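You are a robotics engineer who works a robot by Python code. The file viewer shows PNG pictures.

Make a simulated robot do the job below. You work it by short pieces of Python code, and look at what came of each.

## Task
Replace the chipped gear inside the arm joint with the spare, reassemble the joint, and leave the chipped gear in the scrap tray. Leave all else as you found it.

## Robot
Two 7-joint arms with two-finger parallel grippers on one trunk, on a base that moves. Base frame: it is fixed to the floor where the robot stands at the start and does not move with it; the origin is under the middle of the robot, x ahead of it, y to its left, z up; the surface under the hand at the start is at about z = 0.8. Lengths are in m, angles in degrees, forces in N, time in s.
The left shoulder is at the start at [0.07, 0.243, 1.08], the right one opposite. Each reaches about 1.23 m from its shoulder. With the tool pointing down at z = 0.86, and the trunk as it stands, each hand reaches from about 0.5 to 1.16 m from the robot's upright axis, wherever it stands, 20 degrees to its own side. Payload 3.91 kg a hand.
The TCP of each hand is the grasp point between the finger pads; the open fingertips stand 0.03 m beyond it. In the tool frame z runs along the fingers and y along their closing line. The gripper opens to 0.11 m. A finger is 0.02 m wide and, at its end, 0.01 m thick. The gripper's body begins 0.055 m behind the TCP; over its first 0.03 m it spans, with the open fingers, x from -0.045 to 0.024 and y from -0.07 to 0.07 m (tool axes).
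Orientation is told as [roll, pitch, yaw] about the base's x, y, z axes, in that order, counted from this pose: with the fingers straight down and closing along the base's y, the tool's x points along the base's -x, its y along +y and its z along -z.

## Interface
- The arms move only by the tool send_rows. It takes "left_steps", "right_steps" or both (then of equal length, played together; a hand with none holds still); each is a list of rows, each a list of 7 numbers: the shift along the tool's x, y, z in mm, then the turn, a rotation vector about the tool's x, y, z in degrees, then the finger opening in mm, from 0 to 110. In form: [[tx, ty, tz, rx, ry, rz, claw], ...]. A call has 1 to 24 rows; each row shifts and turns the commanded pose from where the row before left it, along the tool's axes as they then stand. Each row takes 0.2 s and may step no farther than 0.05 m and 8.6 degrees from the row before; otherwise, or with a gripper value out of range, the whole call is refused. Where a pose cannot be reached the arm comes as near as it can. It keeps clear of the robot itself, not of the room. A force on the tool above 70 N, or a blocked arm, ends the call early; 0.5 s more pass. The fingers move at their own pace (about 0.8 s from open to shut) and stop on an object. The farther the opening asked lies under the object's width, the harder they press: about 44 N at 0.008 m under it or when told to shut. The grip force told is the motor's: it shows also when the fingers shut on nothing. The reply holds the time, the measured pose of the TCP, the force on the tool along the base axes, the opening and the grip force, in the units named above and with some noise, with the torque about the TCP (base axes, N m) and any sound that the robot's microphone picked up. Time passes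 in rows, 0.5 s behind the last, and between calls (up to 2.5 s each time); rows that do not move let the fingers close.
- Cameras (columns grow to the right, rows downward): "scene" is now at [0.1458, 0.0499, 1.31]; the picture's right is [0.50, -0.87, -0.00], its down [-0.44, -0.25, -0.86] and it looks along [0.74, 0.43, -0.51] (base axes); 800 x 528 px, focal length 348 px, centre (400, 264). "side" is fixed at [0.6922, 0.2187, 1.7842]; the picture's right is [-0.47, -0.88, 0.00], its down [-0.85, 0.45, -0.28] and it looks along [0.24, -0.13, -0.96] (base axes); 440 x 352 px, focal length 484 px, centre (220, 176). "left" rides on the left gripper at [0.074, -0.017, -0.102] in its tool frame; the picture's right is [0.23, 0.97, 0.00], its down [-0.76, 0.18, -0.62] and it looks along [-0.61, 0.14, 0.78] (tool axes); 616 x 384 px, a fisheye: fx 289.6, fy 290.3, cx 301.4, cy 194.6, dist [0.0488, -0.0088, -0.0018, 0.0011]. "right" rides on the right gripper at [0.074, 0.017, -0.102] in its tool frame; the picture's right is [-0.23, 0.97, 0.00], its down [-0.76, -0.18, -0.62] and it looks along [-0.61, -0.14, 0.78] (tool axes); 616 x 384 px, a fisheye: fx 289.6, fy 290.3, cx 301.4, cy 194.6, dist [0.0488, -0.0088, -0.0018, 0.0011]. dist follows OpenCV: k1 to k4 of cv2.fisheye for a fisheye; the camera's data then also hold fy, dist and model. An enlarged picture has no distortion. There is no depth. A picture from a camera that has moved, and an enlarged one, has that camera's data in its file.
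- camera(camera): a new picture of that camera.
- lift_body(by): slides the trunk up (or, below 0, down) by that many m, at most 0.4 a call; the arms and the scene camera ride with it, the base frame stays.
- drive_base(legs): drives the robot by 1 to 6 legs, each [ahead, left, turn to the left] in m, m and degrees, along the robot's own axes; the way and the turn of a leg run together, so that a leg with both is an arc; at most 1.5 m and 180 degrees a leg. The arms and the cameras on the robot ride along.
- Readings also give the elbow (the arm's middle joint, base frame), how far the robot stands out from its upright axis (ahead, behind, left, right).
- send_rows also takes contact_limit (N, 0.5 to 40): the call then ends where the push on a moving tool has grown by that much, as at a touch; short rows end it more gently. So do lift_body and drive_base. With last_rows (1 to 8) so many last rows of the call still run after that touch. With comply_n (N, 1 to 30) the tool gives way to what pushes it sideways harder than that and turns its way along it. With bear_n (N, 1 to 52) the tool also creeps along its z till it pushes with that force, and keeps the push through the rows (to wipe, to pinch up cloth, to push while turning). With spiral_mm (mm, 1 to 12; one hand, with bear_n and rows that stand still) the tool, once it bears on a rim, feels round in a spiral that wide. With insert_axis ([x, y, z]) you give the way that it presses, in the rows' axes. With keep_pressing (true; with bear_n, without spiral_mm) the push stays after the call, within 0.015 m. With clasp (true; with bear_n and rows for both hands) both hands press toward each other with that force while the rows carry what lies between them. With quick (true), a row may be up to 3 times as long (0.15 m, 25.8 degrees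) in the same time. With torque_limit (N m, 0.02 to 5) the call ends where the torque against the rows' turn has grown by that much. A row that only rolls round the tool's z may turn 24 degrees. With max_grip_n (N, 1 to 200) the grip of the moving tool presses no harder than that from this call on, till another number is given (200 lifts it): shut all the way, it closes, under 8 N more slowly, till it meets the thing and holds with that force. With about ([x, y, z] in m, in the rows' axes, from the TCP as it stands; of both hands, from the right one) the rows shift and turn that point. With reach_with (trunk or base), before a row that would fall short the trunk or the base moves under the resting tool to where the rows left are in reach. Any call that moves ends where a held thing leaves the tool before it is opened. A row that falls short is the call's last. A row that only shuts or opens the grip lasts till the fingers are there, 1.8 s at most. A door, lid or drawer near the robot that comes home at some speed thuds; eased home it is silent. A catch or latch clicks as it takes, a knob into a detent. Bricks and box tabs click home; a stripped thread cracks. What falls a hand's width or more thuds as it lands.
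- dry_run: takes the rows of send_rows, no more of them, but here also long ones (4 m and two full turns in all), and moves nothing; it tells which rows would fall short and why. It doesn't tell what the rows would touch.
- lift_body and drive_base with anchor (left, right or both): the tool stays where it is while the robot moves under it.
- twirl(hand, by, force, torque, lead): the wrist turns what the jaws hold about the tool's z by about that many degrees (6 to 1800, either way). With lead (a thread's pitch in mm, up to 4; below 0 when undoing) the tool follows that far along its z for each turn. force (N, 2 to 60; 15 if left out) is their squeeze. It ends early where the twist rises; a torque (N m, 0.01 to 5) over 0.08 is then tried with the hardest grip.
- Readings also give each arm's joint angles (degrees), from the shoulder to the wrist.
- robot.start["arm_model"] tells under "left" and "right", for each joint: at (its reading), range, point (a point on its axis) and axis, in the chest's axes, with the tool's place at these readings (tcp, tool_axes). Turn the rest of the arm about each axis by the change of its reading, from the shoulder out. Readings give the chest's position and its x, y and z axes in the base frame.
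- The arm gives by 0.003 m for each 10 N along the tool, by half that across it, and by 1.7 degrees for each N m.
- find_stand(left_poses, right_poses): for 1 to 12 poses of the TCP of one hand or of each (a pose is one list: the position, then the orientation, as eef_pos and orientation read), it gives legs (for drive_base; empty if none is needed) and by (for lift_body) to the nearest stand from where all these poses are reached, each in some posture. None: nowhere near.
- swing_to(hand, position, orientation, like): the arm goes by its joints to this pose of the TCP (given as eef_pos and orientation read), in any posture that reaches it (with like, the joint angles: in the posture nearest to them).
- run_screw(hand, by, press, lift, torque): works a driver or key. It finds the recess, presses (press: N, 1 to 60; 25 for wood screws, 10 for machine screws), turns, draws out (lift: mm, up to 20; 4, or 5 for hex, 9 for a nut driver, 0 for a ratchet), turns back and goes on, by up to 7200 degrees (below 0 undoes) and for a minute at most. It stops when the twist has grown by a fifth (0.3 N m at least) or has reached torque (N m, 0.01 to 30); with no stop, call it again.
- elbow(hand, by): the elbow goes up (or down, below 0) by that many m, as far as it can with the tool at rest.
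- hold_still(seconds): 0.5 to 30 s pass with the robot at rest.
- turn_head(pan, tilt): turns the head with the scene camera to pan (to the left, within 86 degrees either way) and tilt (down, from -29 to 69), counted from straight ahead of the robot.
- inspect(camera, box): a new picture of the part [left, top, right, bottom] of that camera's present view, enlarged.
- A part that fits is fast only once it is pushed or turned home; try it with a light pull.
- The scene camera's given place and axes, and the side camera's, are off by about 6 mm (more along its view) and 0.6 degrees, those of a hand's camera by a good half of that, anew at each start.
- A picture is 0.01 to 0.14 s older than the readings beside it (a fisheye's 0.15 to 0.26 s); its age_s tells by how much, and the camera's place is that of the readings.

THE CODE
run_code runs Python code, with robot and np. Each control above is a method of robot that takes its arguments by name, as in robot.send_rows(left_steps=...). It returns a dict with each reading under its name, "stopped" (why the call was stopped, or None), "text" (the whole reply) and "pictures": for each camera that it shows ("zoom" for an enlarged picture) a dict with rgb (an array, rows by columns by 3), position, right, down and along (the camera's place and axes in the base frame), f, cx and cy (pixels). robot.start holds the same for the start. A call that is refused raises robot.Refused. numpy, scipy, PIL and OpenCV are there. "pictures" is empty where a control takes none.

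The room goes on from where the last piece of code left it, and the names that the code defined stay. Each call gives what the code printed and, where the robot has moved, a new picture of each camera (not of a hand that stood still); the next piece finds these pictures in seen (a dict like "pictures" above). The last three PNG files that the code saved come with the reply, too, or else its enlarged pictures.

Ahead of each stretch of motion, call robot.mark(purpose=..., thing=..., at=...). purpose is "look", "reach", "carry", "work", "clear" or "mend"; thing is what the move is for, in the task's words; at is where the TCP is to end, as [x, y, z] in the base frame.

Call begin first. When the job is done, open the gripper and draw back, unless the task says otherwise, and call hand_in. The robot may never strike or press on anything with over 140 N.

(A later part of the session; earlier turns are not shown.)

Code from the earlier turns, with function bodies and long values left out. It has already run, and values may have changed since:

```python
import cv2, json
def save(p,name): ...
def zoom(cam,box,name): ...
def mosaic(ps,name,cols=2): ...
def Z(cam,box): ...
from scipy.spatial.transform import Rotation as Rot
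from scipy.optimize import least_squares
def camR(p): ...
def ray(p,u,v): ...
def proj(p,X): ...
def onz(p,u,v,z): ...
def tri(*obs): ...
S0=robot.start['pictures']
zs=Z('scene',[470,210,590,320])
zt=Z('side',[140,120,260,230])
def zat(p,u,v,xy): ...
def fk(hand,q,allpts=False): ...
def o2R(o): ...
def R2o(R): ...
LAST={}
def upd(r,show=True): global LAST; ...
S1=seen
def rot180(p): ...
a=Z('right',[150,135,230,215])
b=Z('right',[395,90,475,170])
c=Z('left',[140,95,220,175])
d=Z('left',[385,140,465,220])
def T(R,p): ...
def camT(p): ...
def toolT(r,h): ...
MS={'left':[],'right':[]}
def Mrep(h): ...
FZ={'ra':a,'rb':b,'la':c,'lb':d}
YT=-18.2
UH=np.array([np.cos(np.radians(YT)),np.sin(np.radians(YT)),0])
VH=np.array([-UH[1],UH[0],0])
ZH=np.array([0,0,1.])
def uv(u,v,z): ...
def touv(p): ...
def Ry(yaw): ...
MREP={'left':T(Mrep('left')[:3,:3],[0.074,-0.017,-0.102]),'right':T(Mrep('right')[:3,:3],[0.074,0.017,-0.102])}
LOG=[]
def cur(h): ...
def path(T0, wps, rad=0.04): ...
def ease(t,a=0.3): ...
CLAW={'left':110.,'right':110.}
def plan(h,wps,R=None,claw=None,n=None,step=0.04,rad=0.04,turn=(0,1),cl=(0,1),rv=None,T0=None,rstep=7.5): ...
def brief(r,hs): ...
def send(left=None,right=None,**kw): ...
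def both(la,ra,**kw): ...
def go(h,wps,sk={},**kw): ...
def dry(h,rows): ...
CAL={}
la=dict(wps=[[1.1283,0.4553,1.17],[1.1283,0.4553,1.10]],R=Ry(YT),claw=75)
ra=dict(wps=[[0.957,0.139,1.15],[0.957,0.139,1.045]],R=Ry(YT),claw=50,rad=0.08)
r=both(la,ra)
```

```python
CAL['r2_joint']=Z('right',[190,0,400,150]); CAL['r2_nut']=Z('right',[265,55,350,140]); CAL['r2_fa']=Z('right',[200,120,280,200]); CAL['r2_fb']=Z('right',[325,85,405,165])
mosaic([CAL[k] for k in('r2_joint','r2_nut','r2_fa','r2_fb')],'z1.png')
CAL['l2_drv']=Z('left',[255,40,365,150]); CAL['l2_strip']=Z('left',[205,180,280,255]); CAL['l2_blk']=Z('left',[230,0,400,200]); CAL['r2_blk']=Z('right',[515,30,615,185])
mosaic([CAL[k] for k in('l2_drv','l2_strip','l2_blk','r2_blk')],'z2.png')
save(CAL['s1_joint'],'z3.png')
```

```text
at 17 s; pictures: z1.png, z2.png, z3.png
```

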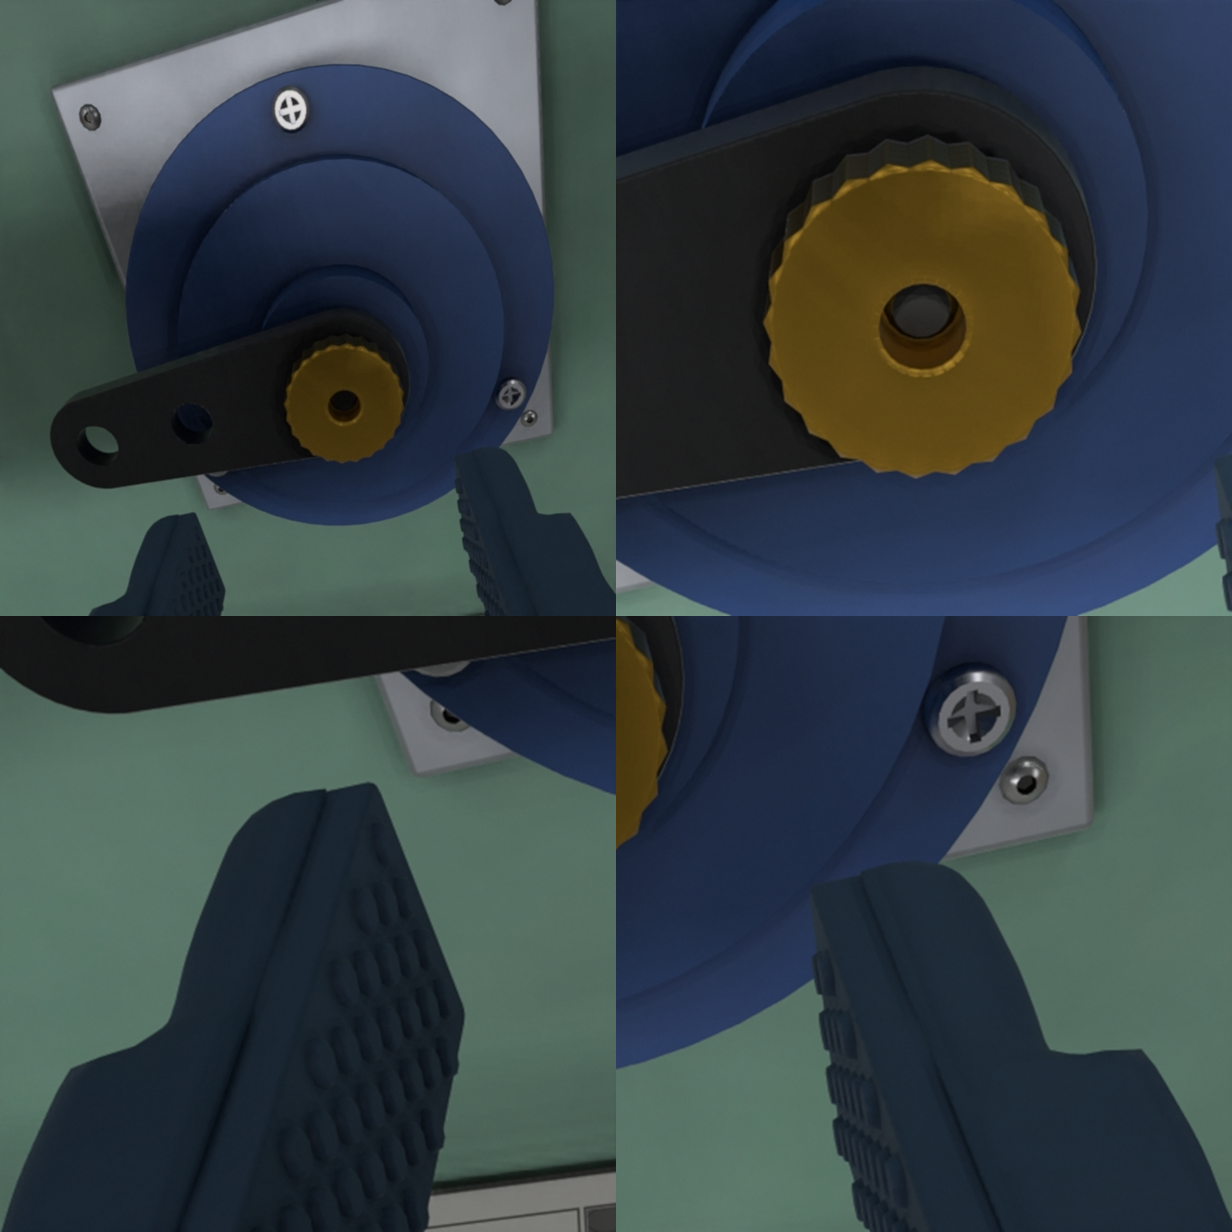

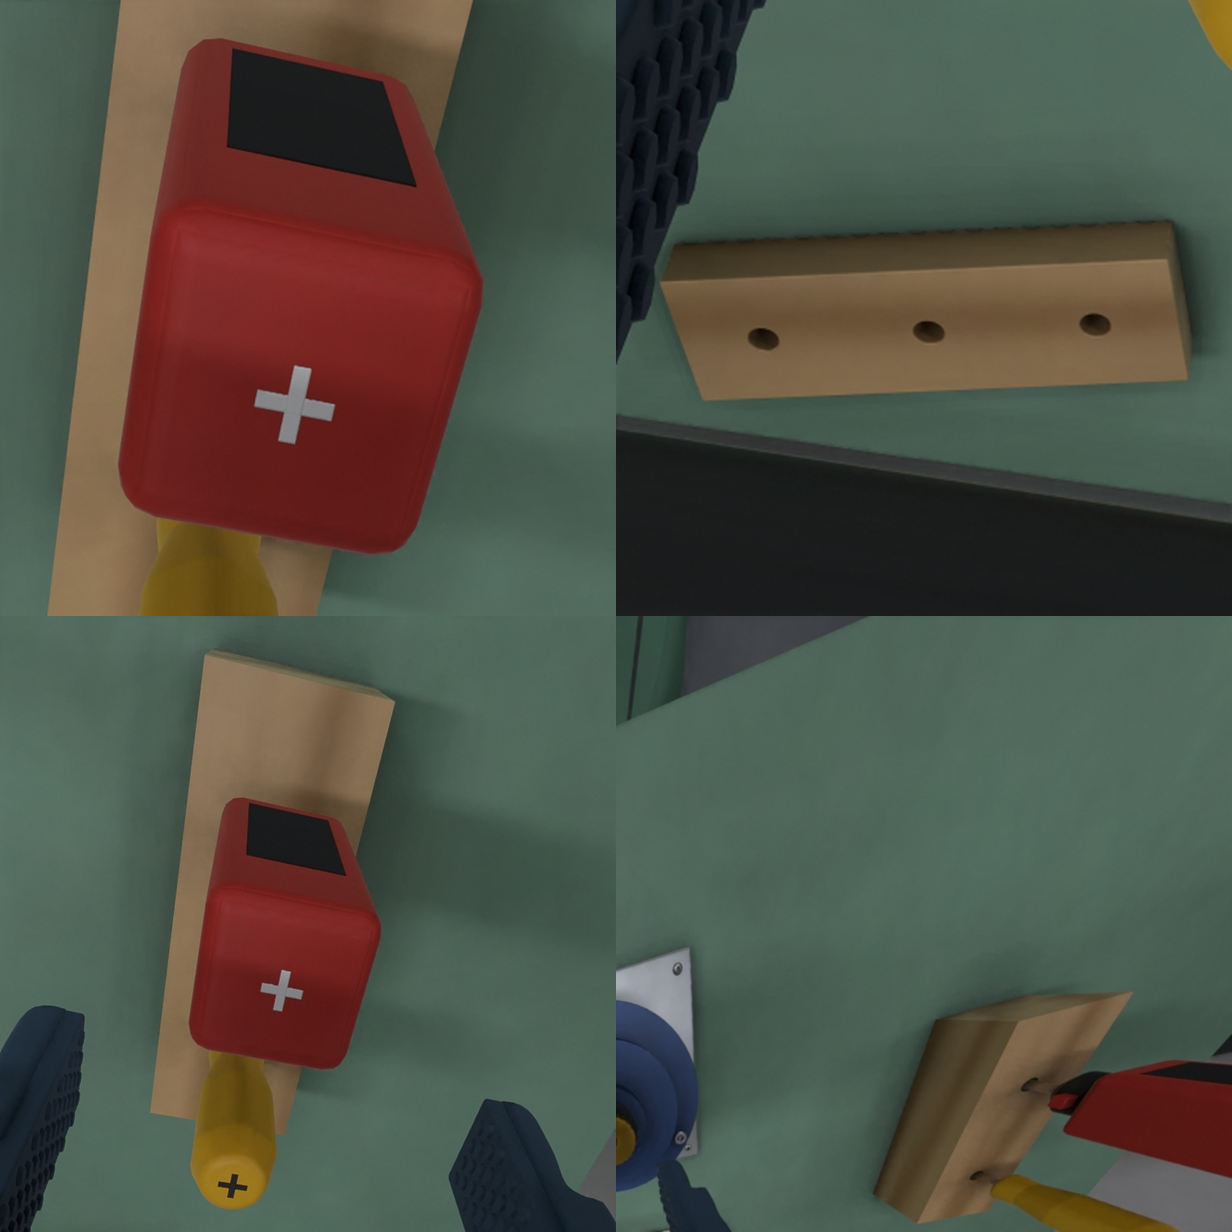

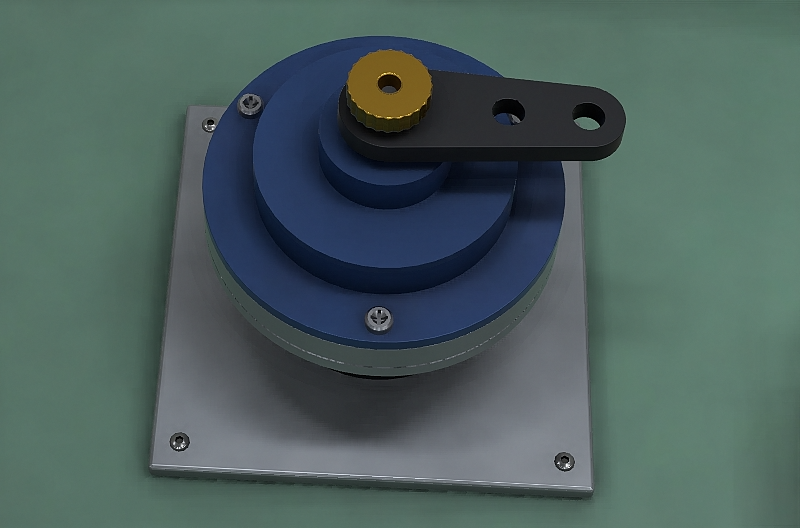

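```python
def fakezoom(p,box,W,H):
    s=min(W/(box[2]-box[0]),H/(box[3]-box[1])); q=dict(p); q['f']=p['f']*s
    q['cx']=W/2-((box[0]+box[2])/2-p['cx'])*s; q['cy']=H/2-((box[1]+box[3])/2-p['cy'])*s; return q
CAL['s0_drv']=fakezoom(S0['scene'],[410,155,530,245],800,528)
CAL['side_blk']=fakezoom(S0['side'],[0,90,110,210],440,352); CAL['side_strip']=fakezoom(S0['side'],[0,0,80,70],440,352)
for k in FZ: CAL[k[0]+'1_f'+k[1]]=FZ[k]
OBS={
's0_joint':dict(nut=(440,93),scrF=(347,247),scrR=(550,223),fl=(178,341),fr=(448,472),br=(597,348),lev2=(585,173),lev1=(522,150)),
'side_joint':dict(nut=(190,117),scrF=(213,251),scrL=(97,114),fl=(101,325),fr=(344,283),br=(300,55),bl=(67,94),lev2=(323,102),lev1=(271,109)),
's1_joint':dict(nut=(389,82),scrF=(378,317),scrL=(250,102),fl=(179,441),fr=(564,460),bl=(209,124),lev2=(588,116),lev1=(508,111)),
'r2_joint':dict(nut=(344,406),scrF=(290,109),scrL=(511,396),fr=(90,117),bl=(530,418),lev2=(98,445),lev1=(193,424)),
'r2_nut':dict(nut=(306,330)),'r2_fb':dict(scrL=(357,102),bl=(409,167)),
's1_drv':dict(dtop=(278,125),mtop=(352,42),dhole=(390,350),mhole=(433,218),kfl=(288,437),kfr=(436,442),kbr=(521,147),kfrb=(473,520)),
'l2_drv':dict(dtop=(294,405)),'l2_blk':dict(dtop=(281,374),mtop=(232,570),kfr=(205,39),kfl=(395,86),kbr=(151,496)),
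'r2_blk':dict(dhole=(414,469),mhole=(364,560),kfl=(517,376),kfr=(402,404),kbr=(302,606),kfrb=(320,404)),
's1_strip':dict(h1=(218,266),h2=(387,240),h3=(556,215)),'l1_strip':dict(h2=(304,341),h1=(446,332)),'l2_strip':dict(h3=(147,338),h2=(313,331),h1=(479,324)),
's0_drv':dict(dtop=(258,63),mtop=(352,89),dhole=(242,349),mhole=(340,309),kfr=(227,394),kbr=(444,301),kfrb=(221,513),kfl=(131,357),h1=(573,305),h2=(635,317),h3=(698,329)),
'side_blk':dict(dhole=(33,232),mhole=(24,114),kfr=(92,298),kbr=(69,36),kfrb=(129,321)),'side_strip':dict(h1=(90,215),h2=(175,180),h3=(260,146))}
FOBS=[('r1_fa',.1099,1,-1,(358,162)),('r1_fa',.1099,-1,-1,(468,363)),('r1_fb',.1099,1,1,(128,187)),('r1_fb',.1099,-1,1,(121,410)),
('l1_fa',.1101,1,-1,(475,187)),('l1_fa',.1101,-1,-1,(476,408)),('l1_fb',.1101,1,1,(200,159)),('l1_fb',.1101,-1,1,(94,348)),
('r2_fa',.0503,1,-1,(374,165)),('r2_fa',.0503,-1,-1,(466,397)),('r2_fb',.0503,1,1,(194,270)),('l2_blk',.076,1,1,(486,483)),('l2_blk',.076,-1,1,(448,557)),('l2_blk',.076,1,-1,(84,398))]
def camof(k): return 'side' if k.startswith('side') else {'s':'scene','r':'right','l':'left'}[k[0]]
CE={c:np.zeros(6) for c in('scene','side','right','left')}
def D6(e): return T(Rot.from_rotvec(e[3:]).as_matrix(),e[:3])
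def withT(p,Tc):
    q=dict(p); q['position']=Tc[:3,3]; q['right'],q['down'],q['along']=Tc[:3,:3].T; return q
def fix(p,c): return withT(p,camT(p)@D6(CE[c]))
PT={}
def BA(shot_sig=(0.0003,0.0006),verbose=True,extra=None):
    names=sorted({n for o in OBS.values() for n in o if sum(n in oo for oo in OBS.values())>1})
    shots=sorted({k.split('_')[0] for k in OBS}); cams=list(CE)
    X0=[tri(*[(fix(CAL[k],camof(k)),*o[n]) for k,o in OBS.items() if n in o])[0] for n in names]
    x0=np.r_[np.concatenate([CE[c] for c in cams]),np.zeros(6*len(shots)),np.ravel(X0),0.01,0,0]
    CT={k:camT(CAL[k]) for k in CAL}
    def pj(p,Tc,X):
        c=(X-Tc[:3,3])@Tc[:3,:3]; return np.array([p['cx']+p['f']*c[0]/c[2],p['cy']+p['f']*c[1]/c[2]])
    def res(x,lab=None):
        ce={c:x[6*i:6*i+6] for i,c in enumerate(cams)}; se={s:x[24+6*i:30+6*i] for i,s in enumerate(shots)}
        Dc={c:D6(e) for c,e in ce.items()}; Ds={s:D6(e) for s,e in se.items()}
        P=dict(zip(names,x[24+6*len(shots):-3].reshape(-1,3))); fa,fe,fz=x[-3:]; out=[]
        for k,o in OBS.items():
            Tc=CT[k]@Dc[camof(k)]@Ds[k.split('_')[0]]
            for n,px in o.items():
                if n in P:
                    e=pj(CAL[k],Tc,P[n])-px; out+=list(e/1.2)
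                    if lab is not None: lab.append((k,n,e.round(1)))
        for k,w,sx,sy,px in FOBS:
            h=camof(k); e=pj(CAL[k],MREP[h]@Dc[h],np.array([sx*fa,sy*(w/2+fe),0.03+fz]))-px; out+=list(e/2.5)
            if lab is not None: lab.append((k,'fing',e.round(1)))
        for c in cams:
            s=(0.005,0.01) if c in('scene','side') else (0.003,0.006)
            out+=list(ce[c][:3]/s[0])+list(ce[c][3:]/s[1])
        for s in shots: out+=list(se[s][:3]/shot_sig[0])+list(se[s][3:]/shot_sig[1])
        out+=[(fa-.01)/.001,fe/.001,fz/.001]
        if extra: out+=extra(P)
        return np.array(out)
    s=least_squares(res,x0,x_scale=0.001,loss='soft_l1',f_scale=2); x=s.x
    for i,c in enumerate(cams): CE[c]=x[6*i:6*i+6].copy()
    PT.update(dict(zip(names,x[24+6*len(shots):-3].reshape(-1,3))))
    lab=[]; rr=res(x,lab); cov=np.linalg.inv(s.jac.T@s.jac); sd=np.sqrt(np.diag(cov))
    print('chi2',(rr**2).sum(),'n',len(rr)-len(x),'finger',x[-3:])
    for i,c in enumerate(cams): print(c,(CE[c][:3]*1000).round(2),np.degrees(CE[c][3:]).round(2),'sd',(sd[6*i:6*i+3]*1000).round(2),np.degrees(sd[6*i+3:6*i+6]).round(2))
    print('big',[l for l in lab if np.abs(l[2]).max()>2.5])
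    if verbose:
        for i,sh in enumerate(shots): e=x[24+6*i:30+6*i]; print(' shot',sh,(e[:3]*1000).round(2),np.degrees(e[3:]).round(3))
        for i,n in enumerate(names): print(n,PT[n],touv(PT[n]),(sd[24+6*len(shots)+3*i:][:3]*1000).round(2))
BA()
```

```text
chi2 6000.214135299689 n 130 finger [ 0.0097  0.0008 -0.0013]
scene [ 3.74 -2.48  4.35] [-0.18 -0.46  0.17] sd [1.68 1.67 1.45] [0.1  0.11 0.07]
side [-8.07 16.97 36.95] [ 0.73  0.19 -0.15] sd [3.21 3.89 4.17] [0.27 0.21 0.11]
right [-1.04  2.46  6.74] [-0.07  0.24  0.18] sd [0.32 0.78 1.01] [0.17 0.11 0.07]
left [-2.73  0.14  2.72] [-0.31 -0.37  0.12] sd [0.45 0.76 0.98] [0.14 0.15 0.08]
big [('side_joint', 'nut', array([-1.4, -3.9])), ('side_joint', 'scrF', array([-1.1,  2.6])), ('side_joint', 'scrL', array([-4.2, -1.2])), ('side_joint', 'fl', array([-4.9,  5.9])), ('side_joint', 'fr', array([1.3, 4.4])), ('side_joint', 'bl', array([-6. ,  0.7])), ('s1_drv', 'kfrb', array([-2.1, -3.1])), ('side_blk', 'dhole', array([37.8, -0.1])), ('side_blk', 'mhole', array([38.6, -1.2])), ('side_blk', 'kfr', array([42. ,  1.8])), ('side_blk', 'kbr', array([42.3, -1.7])), ('side_blk', 'kfrb', array([41.9,  3.3])), ('side_strip', 'h1', array([-3. , -0.6])), ('l2_blk', 'fing', array([0.3, 3.4]))]
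 shot l1 [0.13 0.01 0.04] [-0.003  0.02   0.005]
 shot l2 [ 0.01 -0.    0.05] [-0.001 -0.019  0.008]
 shot r2 [-0.2   0.03 -0.15] [ 0.    -0.004 -0.004]
 shot s0 [ 0.13 -0.03 -0.07] [ 0.024  0.019 -0.008]
 shot s1 [-0.12  0.02  0.08] [-0.024 -0.021  0.009]
 shot side [-0.02  0.03  0.03] [ 0.002  0.001 -0.001]
bl [1.0539 0.194  0.8071] [0.9406 0.5135 0.8071] [1.78 0.49 3.19]
br [1.0051 0.0465 0.8106] [0.9403 0.3581 0.8106] [1.49 0.75 1.73]
dhole [1.1237 0.4578 0.8692] [0.9245 0.7859 0.8692] [1.23 0.96 1.6 ]
dtop [1.123  0.4572 1.0266] [0.9241 0.7851 1.0266] [0.54 0.34 1.49]
fl [0.9044 0.2414 0.8097] [0.7837 0.5118 0.8097] [1.09 0.61 1.68]
fr [0.8568 0.0937 0.8109] [0.7847 0.3566 0.8109] [0.74 0.57 1.38]
h1 [1.4139 0.3512 0.8149] [1.2335 0.7752 0.8149] [1.62 0.89 1.68]
h2 [1.4124 0.3115 0.815 ] [1.2445 0.7371 0.815 ] [1.65 0.87 1.68]
h3 [1.411  0.2717 0.8149] [1.2556 0.6988 0.8149] [1.71 0.85 1.74]
kbr [1.2417 0.3839 0.8707] [1.0596 0.7525 0.8707] [1.15 0.72 1.62]
kfl [1.082  0.5046 0.8704] [0.8702 0.8173 0.8704] [0.67 0.66 1.42]
kfr [1.0616 0.438  0.8707] [0.8717 0.7476 0.8707] [0.66 0.58 1.38]
kfrb [1.0639 0.4391 0.7996] [0.8735 0.7495 0.7996] [1.4  0.93 1.67]
lev1 [0.9402 0.1013 0.9437] [0.8615 0.3899 0.9437] [0.58 0.52 1.41]
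lev2 [0.9309 0.073  0.9428] [0.8616 0.3601 0.9428] [0.58 0.59 1.38]
mhole [1.2037 0.433  0.8702] [1.0082 0.7873 0.8702] [1.66 1.09 1.84]
mtop [1.2009 0.4344 0.9967] [1.0051 0.7878 0.9967] [0.94 0.52 1.56]
nut [0.9538 0.1437 0.9585] [0.8612 0.4344 0.9585] [0.53 0.38 1.47]
scrF [0.8939 0.1632 0.8962] [0.7982 0.4342 0.8962] [0.55 0.45 1.37]
scrL [1.0009 0.1859 0.8959] [0.8927 0.4892 0.8959] [1.11 0.38 2.44]
at 17 s; pictures: none, as the robot has not moved
```

```python
CAL['side_blk']=Z('side',[0,90,110,210]); CAL['side_strip']=Z('side',[0,0,80,70])
CE={c:np.zeros(6) for c in CE}
BA()
save(S1['side'],'z1.png')
```

```text
chi2 59.46773896941242 n 130 finger [ 0.0097  0.0008 -0.0013]
scene [1.73 1.67 4.25] [ 0.03 -0.31  0.26] sd [1.57 1.56 1.4 ] [0.1  0.1  0.07]
side [-4.32  0.36 11.9 ] [-0.38 -0.02 -0.11] sd [2.74 2.41 2.37] [0.15 0.17 0.09]
right [-0.62  2.73  6.91] [0.06 0.09 0.15] sd [0.31 0.74 0.98] [0.16 0.11 0.07]
left [-2.6  -0.36  2.62] [-0.49 -0.42  0.06] sd [0.43 0.74 0.96] [0.14 0.14 0.08]
big [('l2_blk', 'fing', array([0.3, 3.3]))]
 shot l1 [0.16 0.1  0.08] [-0.017  0.025  0.002]
 shot l2 [-0.17 -0.17 -0.11] [ 0.015 -0.031  0.006]
 shot r2 [ 0.05  0.07 -0.04] [ 0.     0.002 -0.   ]
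 shot s0 [ 0.    0.04 -0.01] [ 0.001  0.003 -0.002]
 shot s1 [ 0.   -0.04  0.02] [-0.001 -0.004  0.003]
 shot side [-0.01  0.    0.03] [-0.001 -0.    -0.   ]
bl [1.0534 0.194  0.8071] [0.9401 0.5133 0.8071] [1.53 0.47 2.84]
br [1.0048 0.0461 0.8085] [0.9402 0.3576 0.8085] [1.31 0.72 1.65]
dhole [1.1219 0.4559 0.8698] [0.9234 0.7835 0.8698] [1.03 0.76 1.51]
dtop [1.1231 0.4569 1.0258] [0.9242 0.7848 1.0258] [0.54 0.35 1.44]
fl [0.9042 0.2418 0.8082] [0.7834 0.5122 0.8082] [0.88 0.54 1.55]
fr [0.8561 0.0935 0.809 ] [0.784  0.3562 0.809 ] [0.7  0.55 1.34]
h1 [1.4162 0.35   0.8139] [1.236  0.7748 0.8139] [1.57 0.86 1.65]
h2 [1.4148 0.3102 0.814 ] [1.2471 0.7365 0.814 ] [1.6  0.84 1.65]
h3 [1.4134 0.2701 0.8138] [1.2583 0.698  0.8138] [1.66 0.82 1.7 ]
kbr [1.2424 0.3827 0.8699] [1.0607 0.7516 0.8699] [1.11 0.69 1.56]
kfl [1.0821 0.5041 0.8699] [0.8705 0.8169 0.8699] [0.66 0.65 1.38]
kfr [1.0615 0.4375 0.87  ] [0.8718 0.7471 0.87  ] [0.66 0.57 1.33]
kfrb [1.0616 0.4376 0.8004] [0.8718 0.7473 0.8004] [1.03 0.75 1.55]
lev1 [0.9408 0.1006 0.941 ] [0.8623 0.3894 0.941 ] [0.57 0.5  1.37]
lev2 [0.9314 0.072  0.9402] [0.8623 0.3593 0.9402] [0.56 0.55 1.33]
mhole [1.2023 0.4308 0.8708] [1.0076 0.7848 0.8708] [1.38 0.81 1.75]
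mtop [1.2014 0.434  0.996 ] [1.0058 0.7875 0.996 ] [0.94 0.52 1.53]
nut [0.9547 0.1435 0.9558] [0.8621 0.4345 0.9558] [0.51 0.37 1.41]
scrF [0.8938 0.1633 0.894 ] [0.7981 0.4343 0.894 ] [0.54 0.43 1.32]
scrL [1.0017 0.186  0.8935] [0.8935 0.4896 0.8935] [1.   0.37 2.22]
at 17 s; pictures: z1.png
```

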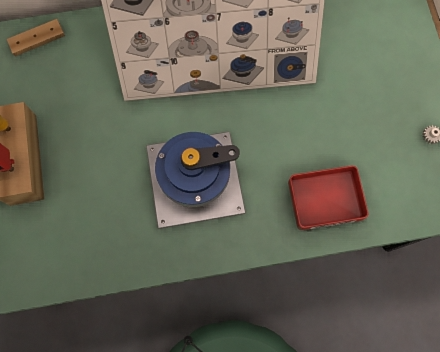

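```python
from scipy.ndimage import map_coordinates, gaussian_filter
def ZF(cam,box): return fix(Z(cam,box),cam)
def ZP(cam,X,half):
    # corrected zoom centred on a 3D point, half-size in px of the full picture
    p=fix(robot.camera(camera=cam)['pictures'][cam],cam); u,v=proj(p,np.array(X,float)); H,W=p['rgb'].shape[:2]
    return ZF(cam,[int(max(0,u-half)),int(max(0,v-half)),int(min(W,u+half)),int(min(H,v+half))])
def circ(c,r,z=None,n=120,a0=0,a1=360):
    a=np.radians(np.linspace(a0,a1,n)); c=np.array(c,float)
    if z is not None: c=np.array([c[0],c[1],z])
    return c+r*(np.outer(np.cos(a),UH)+np.outer(np.sin(a),VH))
def over(p,curves=(),pts=(),gain=1.0,up=1):
    im=np.clip(p['rgb']*float(gain),0,255).astype(np.uint8)
    if up!=1: im=cv2.resize(im,None,fx=up,fy=up,interpolation=cv2.INTER_CUBIC)
    im=np.ascontiguousarray(im)
    for C in curves:
        for q in np.atleast_2d(proj(p,C)):
            if np.abs(q).max()<5000: cv2.circle(im,(int(round(q[0]*up)),int(round(q[1]*up))),1,(255,60,255),-1)
    for X in pts:
        q=proj(p,np.array(X,float))*up; cv2.drawMarker(im,(int(round(q[0])),int(round(q[1]))),(0,255,0),cv2.MARKER_CROSS,14,1)
    return im
def fitcirc(views,c,r,free='xyr',win=8,pol=0,it=4,nrm=None):
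    # views: list of (picture,a0,a1); edge fit of a level circle
    c=np.array(c,float); x=np.r_[c,r]; idx=['xyzr'.index(k) for k in free]
    for j in range(it):
        E=[]
        for p,a0,a1 in views:
            g=gaussian_filter(p['rgb'].astype(float),(1,1,0)); n=max(12,int(abs(a1-a0)/3))
            q=proj(p,circ(x[:3],x[3],n=n,a0=a0,a1=a1)); q2=proj(p,circ(x[:3],x[3],n=n,a0=a0+.5,a1=a1+.5)); qo=proj(p,circ(x[:3],x[3]*1.02,n=n,a0=a0,a1=a1))
            tg=q2-q; N=np.c_[tg[:,1],-tg[:,0]]; N/=np.linalg.norm(N,axis=1)[:,None]; N*=np.sign((N*(qo-q)).sum(1))[:,None]
            w=max(3,win/(1+j)); s=np.arange(-w,w+.01,.25)
            S=q[:,None]+N[:,None]*s[None,:,None]-0.5
            I=np.stack([map_coordinates(g[...,k],[S[...,1],S[...,0]],order=1,mode='nearest') for k in range(3)],-1)
            G=np.gradient(I,axis=1); G=np.linalg.norm(G,axis=2) if pol==0 else pol*G.sum(2)
            k=G.argmax(1); E.append((p,a0,a1,n,q+N*s[k][:,None],N))
        def res(y):
            xx=x.copy(); xx[idx]=y
            return np.concatenate([((proj(p,circ(xx[:3],xx[3],n=n,a0=a0,a1=a1))-e)*N).sum(1) for p,a0,a1,n,e,N in E])
        s=least_squares(res,x[idx],x_scale=.001,loss='cauchy',f_scale=.7); x[idx]=s.x
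    return x[:3],x[3],float(np.median(np.abs(s.fun)))
J=PT['nut'].copy()
v0,v1,v2,v3,v4=[fix(CAL[k],camof(k)) for k in('s0_joint','s1_joint','r2_joint','r2_nut','side_joint')]
print('nut r',np.linalg.norm(onz(v3,150,325,J[2])-onz(v3,464,330,J[2]))/2)
print('nut hole',fitcirc([(v3,0,360)],J,0.0047))
print('flange',fitcirc([(v2,-40,60),(v2,120,240),(v1,-20,60),(v0,120,240),(v1,120,240)],[J[0],J[1],0.8905],0.073,'xyzr'))
print('step',fitcirc([(v2,-20,60),(v2,120,240),(v1,110,250),(v0,120,240)],[J[0],J[1],0.911],0.05,'xyzr'))
print('hub',fitcirc([(v2,90,220),(v1,110,200),(v0,120,240)],[J[0],J[1],0.929],0.024,'xyzr'))
ims=[over(v,[circ(J,.017,n=60),circ(J,.017,J[2]-.010,n=60),circ(J,.018,J[2]-.012,n=60),circ(J,.018,J[2]-.022,n=60),circ(J,.073,.8905),circ(J,.05,.911),circ(J,.024,.929)],gain=1.5) for v in(v0,v1,v2,v3)]
mosaic(ims,'z1.png')
```

```text
nut r 0.015816703371960367
nut hole (array([0.9545, 0.1436, 0.9558]), np.float64(0.004353408567344943), 0.2461287373846872)
flange (array([0.9542, 0.1436, 0.8893]), np.float64(0.07181252782794047), 0.2538380135274425)
step (array([0.9544, 0.1434, 0.9097]), np.float64(0.051563939441779616), 0.25262707615569224)
hub (array([0.9539, 0.151 , 0.9254]), np.float64(0.018655594938538713), 1.3276159930288451)
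at 17 s; pictures: z1.png
```

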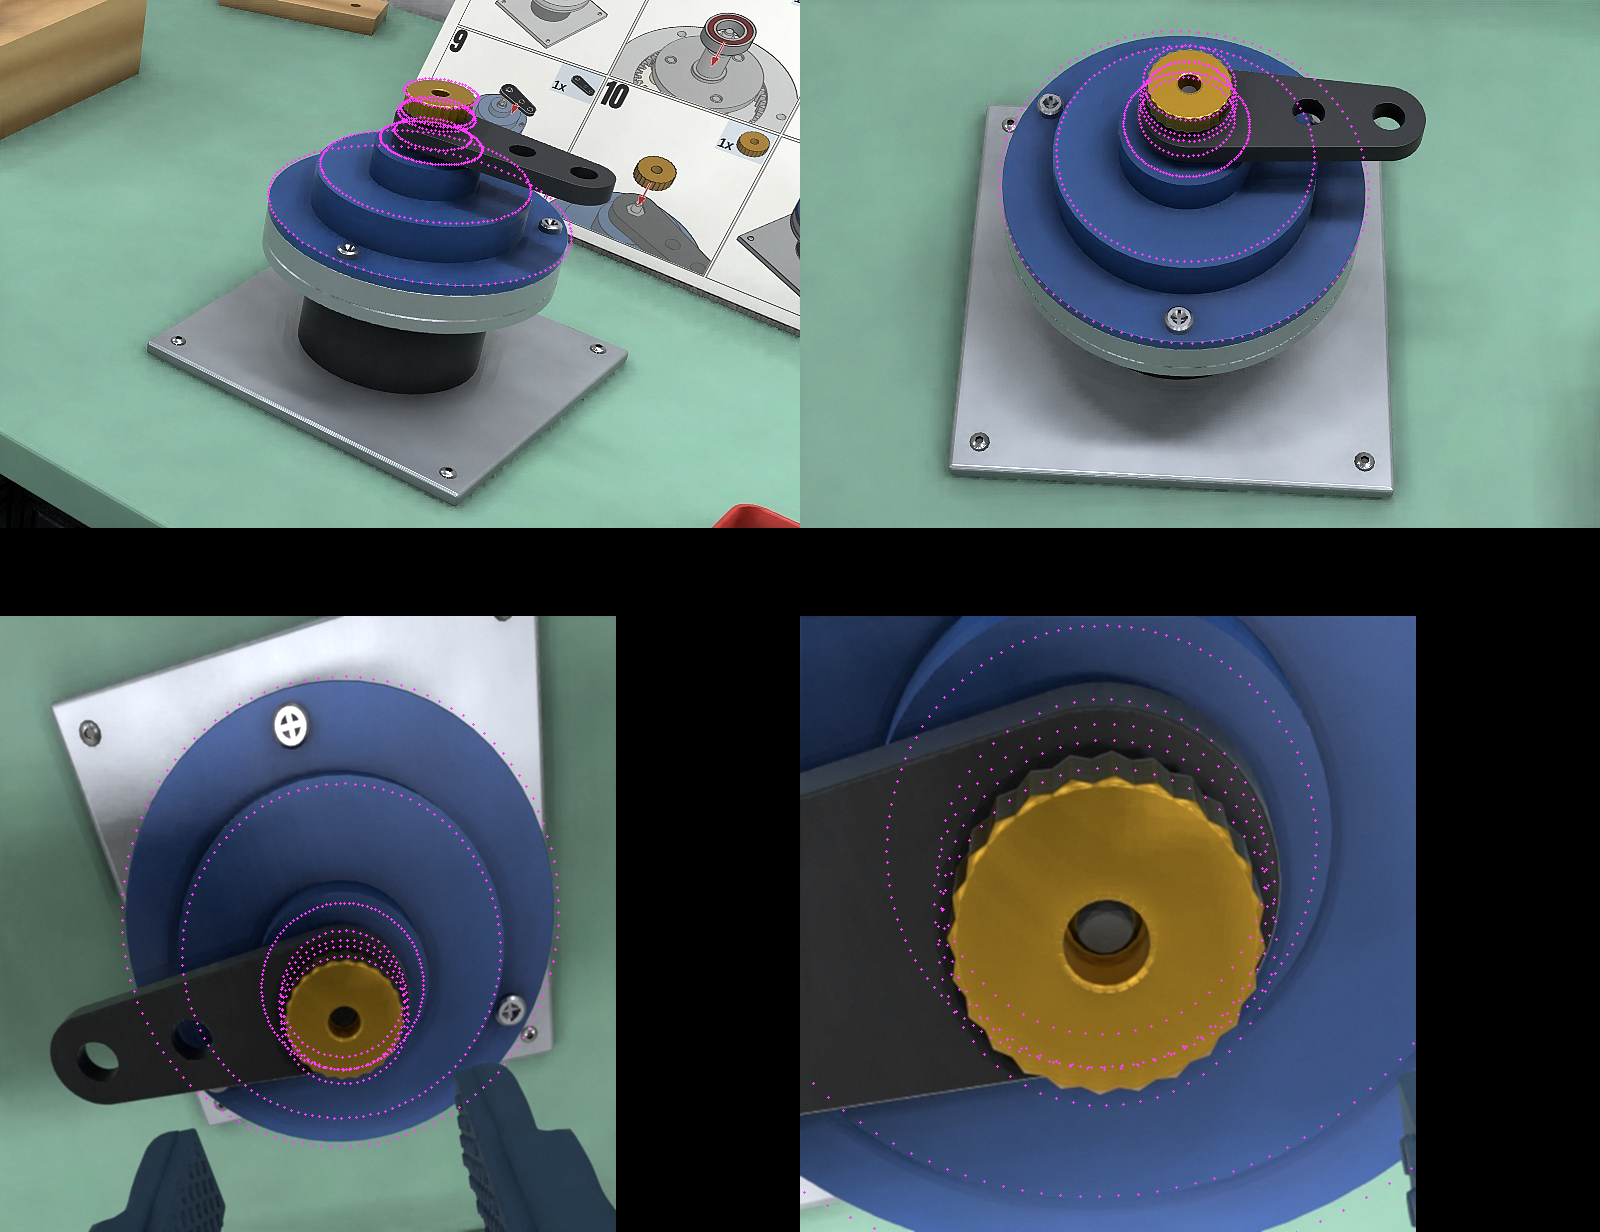

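```python
J=np.array([0.9545,0.1436,0.])
def at(p,z): return np.array([p[0],p[1],z])
robot.mark(purpose='reach',thing='knurled nut of the arm joint',at=[0.9545,0.1436,0.975])
r=go('right',[at(J,1.02),at(J,0.975)],R=Ry(YT),claw=42,step=0.02)
CAL['r3_nut']=Z('right',[235,70,375,210]); CAL['r3_joint']=Z('right',[130,0,450,220])
Tc=cur('right')
mosaic([over(fix(CAL['r3_nut'],'right'),[circ(J,.0043,.9558,40)],[Tc[:3,3]+Tc[:3,2]*(Tc[2,3]-.9558)]),CAL['r3_joint']],'z1.png')
```

```text
t 18.9 stopped: None
  > right joints allow a turn about the tool's z of: [280.0, -80.0]
  right cam-pose [0.9535 0.1431 0.9745] [ -0.     0.1  -18.47] read [0.9537, 0.143, 0.9764] [-0.1, 0.0, -18.4] F [-0.2, 1.1, 0.4]  M [0.0, -0.02, -0.03] w 0.0421 g 0.1 q [74.0, 31.9, -95.2, 120.9, -109.2, 85.4, -89.7]
at 19 s; pictures: scene, right, side, z1.png
```

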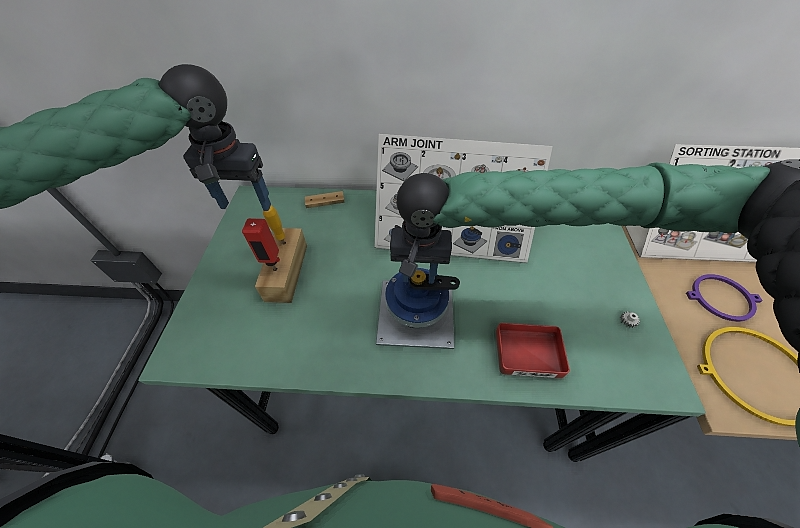

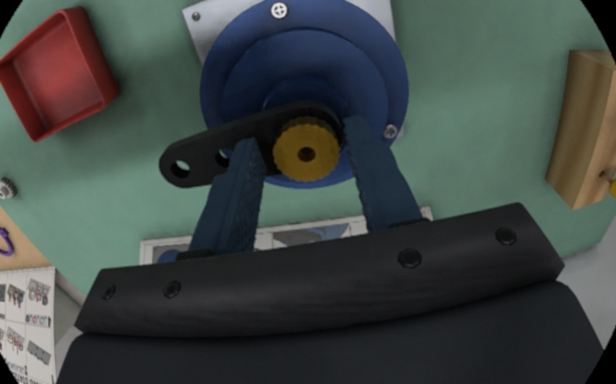

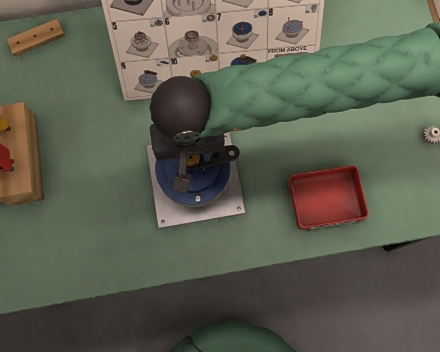

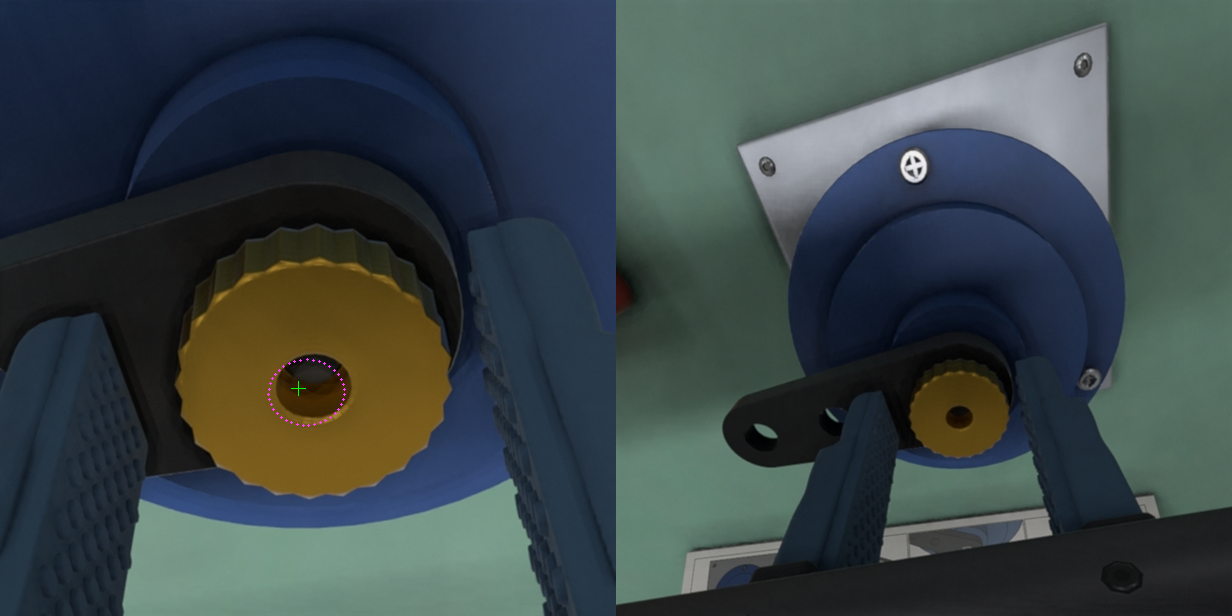

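```python
OBS['r3_nut']=dict(nut=(313.5,389))
OBS['r3_joint']=dict(nut=(343,417),scrF=(298,166),fr=(151,166),fl=(467,65),scrL=(475,380),lev2=(145,437))
FOBS+=[('r3_nut',.0421,1,-1,(100,312)),('r3_nut',.0421,1,1,(467,232)),('r3_nut',.0421,-1,-1,(148,448))]
BA()
def intool(h,X): Tc=cur(h); return (np.linalg.inv(Tc)@np.r_[X,1])[:3]
v=fix(CAL['r3_nut'],'right')
c,r_,e=fitcirc([(v,0,360)],PT['nut'],0.0043); print(c,r_,e,intool('right',c))
```

```text
chi2 73.75039359315794 n 150 finger [ 0.0097  0.0008 -0.0013]
scene [1.56 2.54 4.65] [ 0.08 -0.32  0.3 ] sd [1.57 1.5  1.41] [0.09 0.1  0.07]
side [-4.59  0.85 12.06] [-0.36 -0.03 -0.09] sd [2.74 2.4  2.37] [0.15 0.17 0.09]
right [-0.63  2.76  6.92] [0.07 0.08 0.18] sd [0.29 0.74 0.96] [0.15 0.1  0.07]
left [-2.71 -0.37  2.61] [-0.5  -0.38  0.08] sd [0.43 0.74 0.94] [0.13 0.14 0.08]
big [('l2_blk', 'fing', array([0.2, 3.3]))]
 shot l1 [0.15 0.11 0.08] [-0.018  0.025  0.002]
 shot l2 [-0.1  -0.22 -0.12] [ 0.017 -0.027  0.009]
 shot r2 [ 0.39 -0.15  0.05] [0.009 0.01  0.002]
 shot r3 [-0.39  0.3  -0.08] [-0.011 -0.011  0.001]
 shot s0 [ 0.    0.05 -0.01] [0.006 0.006 0.001]
 shot s1 [ 0.   -0.04  0.03] [-0.006 -0.007  0.   ]
 shot side [-0.02  0.    0.03] [-0.001 -0.    -0.   ]
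bl [1.0536 0.1944 0.8066] [0.9402 0.5138 0.8066] [1.48 0.43 2.8 ]
br [1.005  0.0464 0.8077] [0.9402 0.358  0.8077] [1.28 0.69 1.62]
dhole [1.122  0.4562 0.8697] [0.9234 0.7838 0.8697] [1.01 0.75 1.49]
dtop [1.1232 0.457  1.0256] [0.9243 0.7849 1.0256] [0.52 0.34 1.42]
fl [0.9042 0.2422 0.8077] [0.7833 0.5124 0.8077] [0.64 0.47 1.37]
fr [0.8561 0.094  0.8084] [0.7839 0.3566 0.8084] [0.6  0.5  1.31]
h1 [1.4165 0.3503 0.8137] [1.2362 0.7752 0.8137] [1.54 0.84 1.63]
h2 [1.4151 0.3104 0.8137] [1.2474 0.7368 0.8137] [1.57 0.82 1.63]
h3 [1.4137 0.2703 0.8135] [1.2586 0.6983 0.8135] [1.63 0.81 1.68]
kbr [1.2426 0.3829 0.8698] [1.0608 0.7519 0.8698] [1.09 0.67 1.54]
kfl [1.0822 0.5043 0.8699] [0.8705 0.8171 0.8699] [0.64 0.64 1.36]
kfr [1.0616 0.4377 0.8699] [0.8718 0.7474 0.8699] [0.62 0.56 1.32]
kfrb [1.0617 0.438  0.8002] [0.8718 0.7477 0.8002] [1.01 0.74 1.54]
lev1 [0.941  0.1009 0.9403] [0.8624 0.3897 0.9403] [0.54 0.47 1.33]
lev2 [0.9316 0.0722 0.9392] [0.8624 0.3596 0.9392] [0.47 0.53 1.28]
mhole [1.2025 0.4311 0.8706] [1.0076 0.7851 0.8706] [1.38 0.8  1.74]
mtop [1.2015 0.4341 0.9958] [1.0058 0.7877 0.9958] [0.92 0.51 1.5 ]
nut [0.955  0.1438 0.955 ] [0.8623 0.4348 0.955 ] [0.47 0.34 1.31]
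scrF [0.894  0.1637 0.8932] [0.7982 0.4347 0.8932] [0.45 0.38 1.29]
scrL [1.0022 0.1865 0.8923] [0.8938 0.4902 0.8923] [0.93 0.33 2.1 ]
[0.9548 0.1445 0.955 ] 0.0042724104399740614 0.25136737933212183 [-0.0008  0.0017  0.0195]
at 19 s; pictures: none, as the robot has not moved
```

```python
robot.mark(purpose='work',thing='knurled nut: unscrew it',at=[0.955,0.144,0.980])
r=send(right=[[-0.8,1.7,0.3,0,0,0,42]])
v=ZF('right',[235,70,375,210]); c,r_,e=fitcirc([(v,0,360)],[0.9548,0.1445,0.955],0.0043); print(c,r_,e,intool('right',c))
d=intool('right',c)
if np.hypot(d[0],d[1])<0.0012:
    r=upd(robot.twirl(hand='right',by=-1800,force=20,torque=1.0,lead=-1.25),False); brief(r,['right'])
    save(Z('right',[200,50,410,230]),'z1.png')
```

```text
t 19.4 stopped: None
  > right joints allow a turn about the tool's z of: [280.0, -80.0]
  right cam-pose [0.9557 0.1451 0.9751] [  0.02   0.01 -18.47] read [0.9553, 0.1465, 0.9763] [-0.1, 0.0, -18.4] F [1.3, -0.7, 0.4]  M [-0.02, 0.01, 0.0] w 0.0421 g 0.0 q [73.9, 31.7, -95.2, 120.6, -109.2, 85.4, -89.7]
[0.9552 0.1442 0.955 ] 0.0035078646883460823 2.1289824509739113 [ 0.0002 -0.001   0.0201]
t 91.9 stopped: None
  > fingers rolled: -960.0
  > strokes: 6
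  right cam-pose [0.9552 0.1427 0.9804] [ 0.61 -0.1  41.12] read [0.9556, 0.1439, 0.9799] [0.5, -0.1, 41.0] F [-0.1, 0.3, -0.4] [-0.03, -0.01, -0.62] M [-0.02, 0.0, -0.03] w 0.0478 g 0.0 q [76.8, 31.7, -97.7, 120.8, -107.3, 82.9, -148.9]
at 92 s; pictures: scene, right, side, z1.png
```

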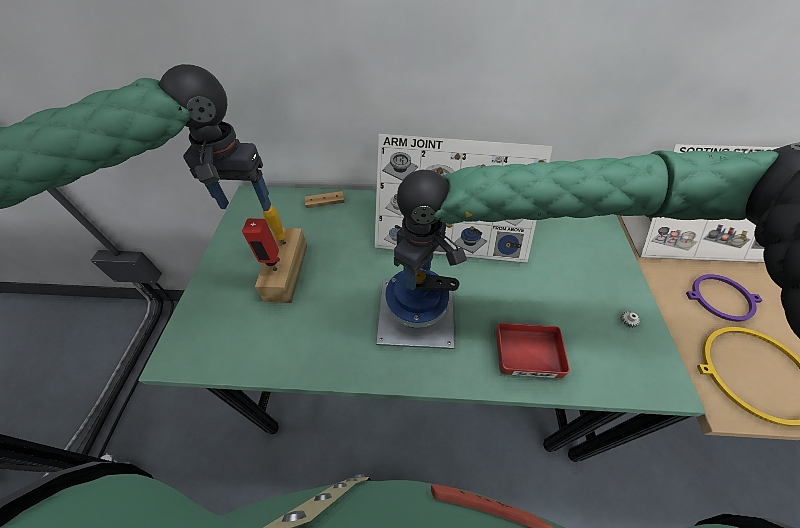

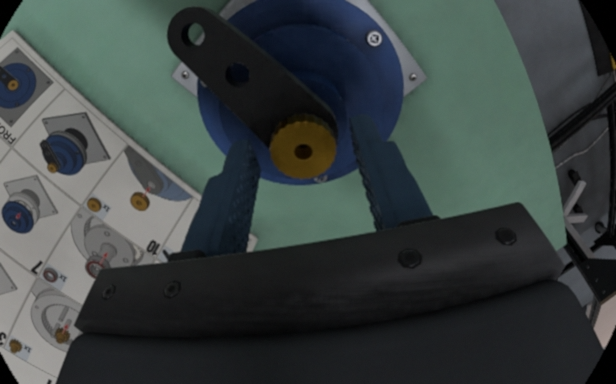

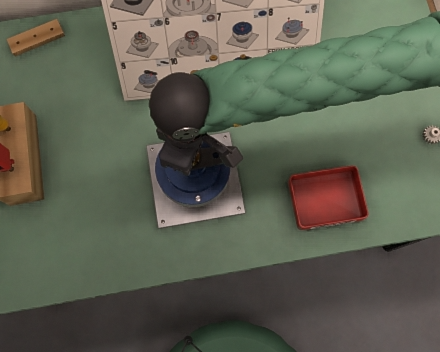

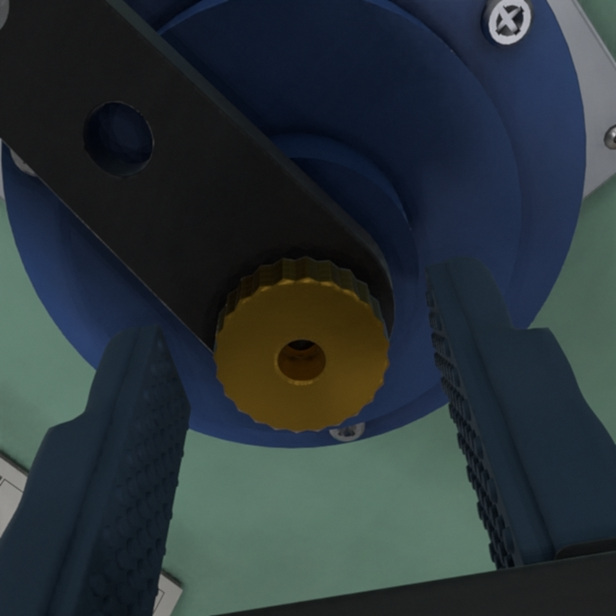

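```python
print(r['text'])
v=ZF('right',[250,95,360,205])
J=np.array([0.955,0.1438,0])
def zon(p,u,v_,xy):
    o,d=ray(p,u,v_); t=np.dot(np.array(xy[:2])-o[:2],d[:2])/np.dot(d[:2],d[:2]); return o+d*t
v0=ZF('right',[200,50,410,230])
c0=zon(v0,301,362,J); print(c0)
c,r_,e=fitcirc([(v,0,360)],c0,0.0043,free='xyr'); print(c,r_,e,intool('right',c))
sc=ZP('scene',at(J,.95),30)
mosaic([over(v,[circ(c,r_,n=40),circ(c,.016,n=80)]),over(sc,[circ(at(J,.9583),.016,n=40)])],'z1.png')
```

```text
time: 91.9
left_eef_pos: [1.1268, 0.457, 1.1013]
left_orientation: [0.0, 0.3, -18.4]
left_contact_force: [0.6, -0.2, -0.7]
left_mean force: [-0.11, -0.08, 0.11]
left_moment: [0.0, -0.01, 0.01]
left_width: 0.076
left_gripper_force: 0.0
left_joint angles: [62.4, 66.5, -64.9, 122.2, 80.4, -95.2, 53.0]
left_elbow: [0.9238, 0.9134, 1.2583]
right_eef_pos: [0.9556, 0.1439, 0.9799]
right_orientation: [0.5, -0.1, 41.0]
right_contact_force: [-0.1, 0.3, -0.4]
right_mean force: [-0.03, -0.01, -0.62]
right_moment: [-0.02, 0.0, -0.03]
right_width: 0.0478
right_gripper_force: 0.0
right_joint angles: [76.8, 31.7, -97.7, 120.8, -107.3, 82.9, -148.9]
right_elbow: [0.7621, -0.3201, 1.2441]
trunk travel left (down, up): [-0.804, 0.136]
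robot x, y, heading: [0.4123, 0.3243, -18.5]
stands out: [0.695, 0.27, 0.819, 0.573]
chest position: [0.4234, 0.322, 1.3581]
chest axes: [[0.9477, -0.319, -0.0087], [0.319, 0.9477, -0.0024], [0.009, -0.0005, 1.0]]
head pan, tilt: [4.1, 51.9]
fingers rolled: -960.0
strokes: 6
[0.9554 0.1432 0.9587]
[0.9551 0.1432 0.9587] 0.004368588471733373 0.2550494508362733 [-0.0002  0.0002  0.0217]
at 92 s; pictures: z1.png
```

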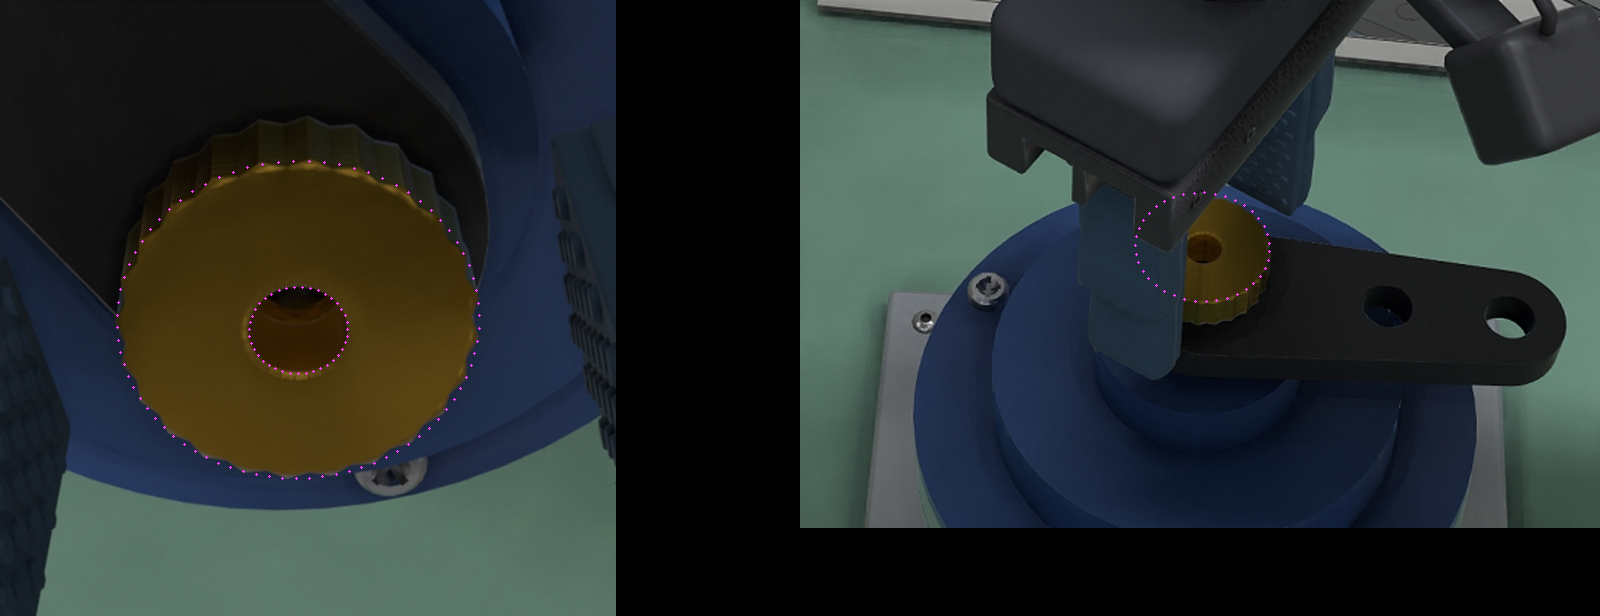

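```python
r=upd(robot.twirl(hand='right',by=-1440,force=20,torque=1.0,lead=-1.25),False); brief(r,['right'])
mosaic([Z('right',[200,50,410,230]),ZP('scene',at(J,.95),30)],'z1.png')
```

```text
t 135.7 stopped: it has come off its thread and is still held
  > fingers rolled: -540.0
  > strokes: 4
  > stopped: it has come off its thread and is still held
  right cam-pose [0.9547 0.1428 0.9882] [ 0.06 -0.35 41.23] read [0.9552, 0.1434, 0.9896] [0.0, -0.3, 41.2] F [-0.7, -0.1, -0.2]  M [0.01, -0.01, -0.01] w 0.0301 g 17.2 q [76.5, 31.9, -96.6, 121.4, -107.6, 84.0, -148.9]
at 136 s; pictures: scene, right, side, z1.png
```

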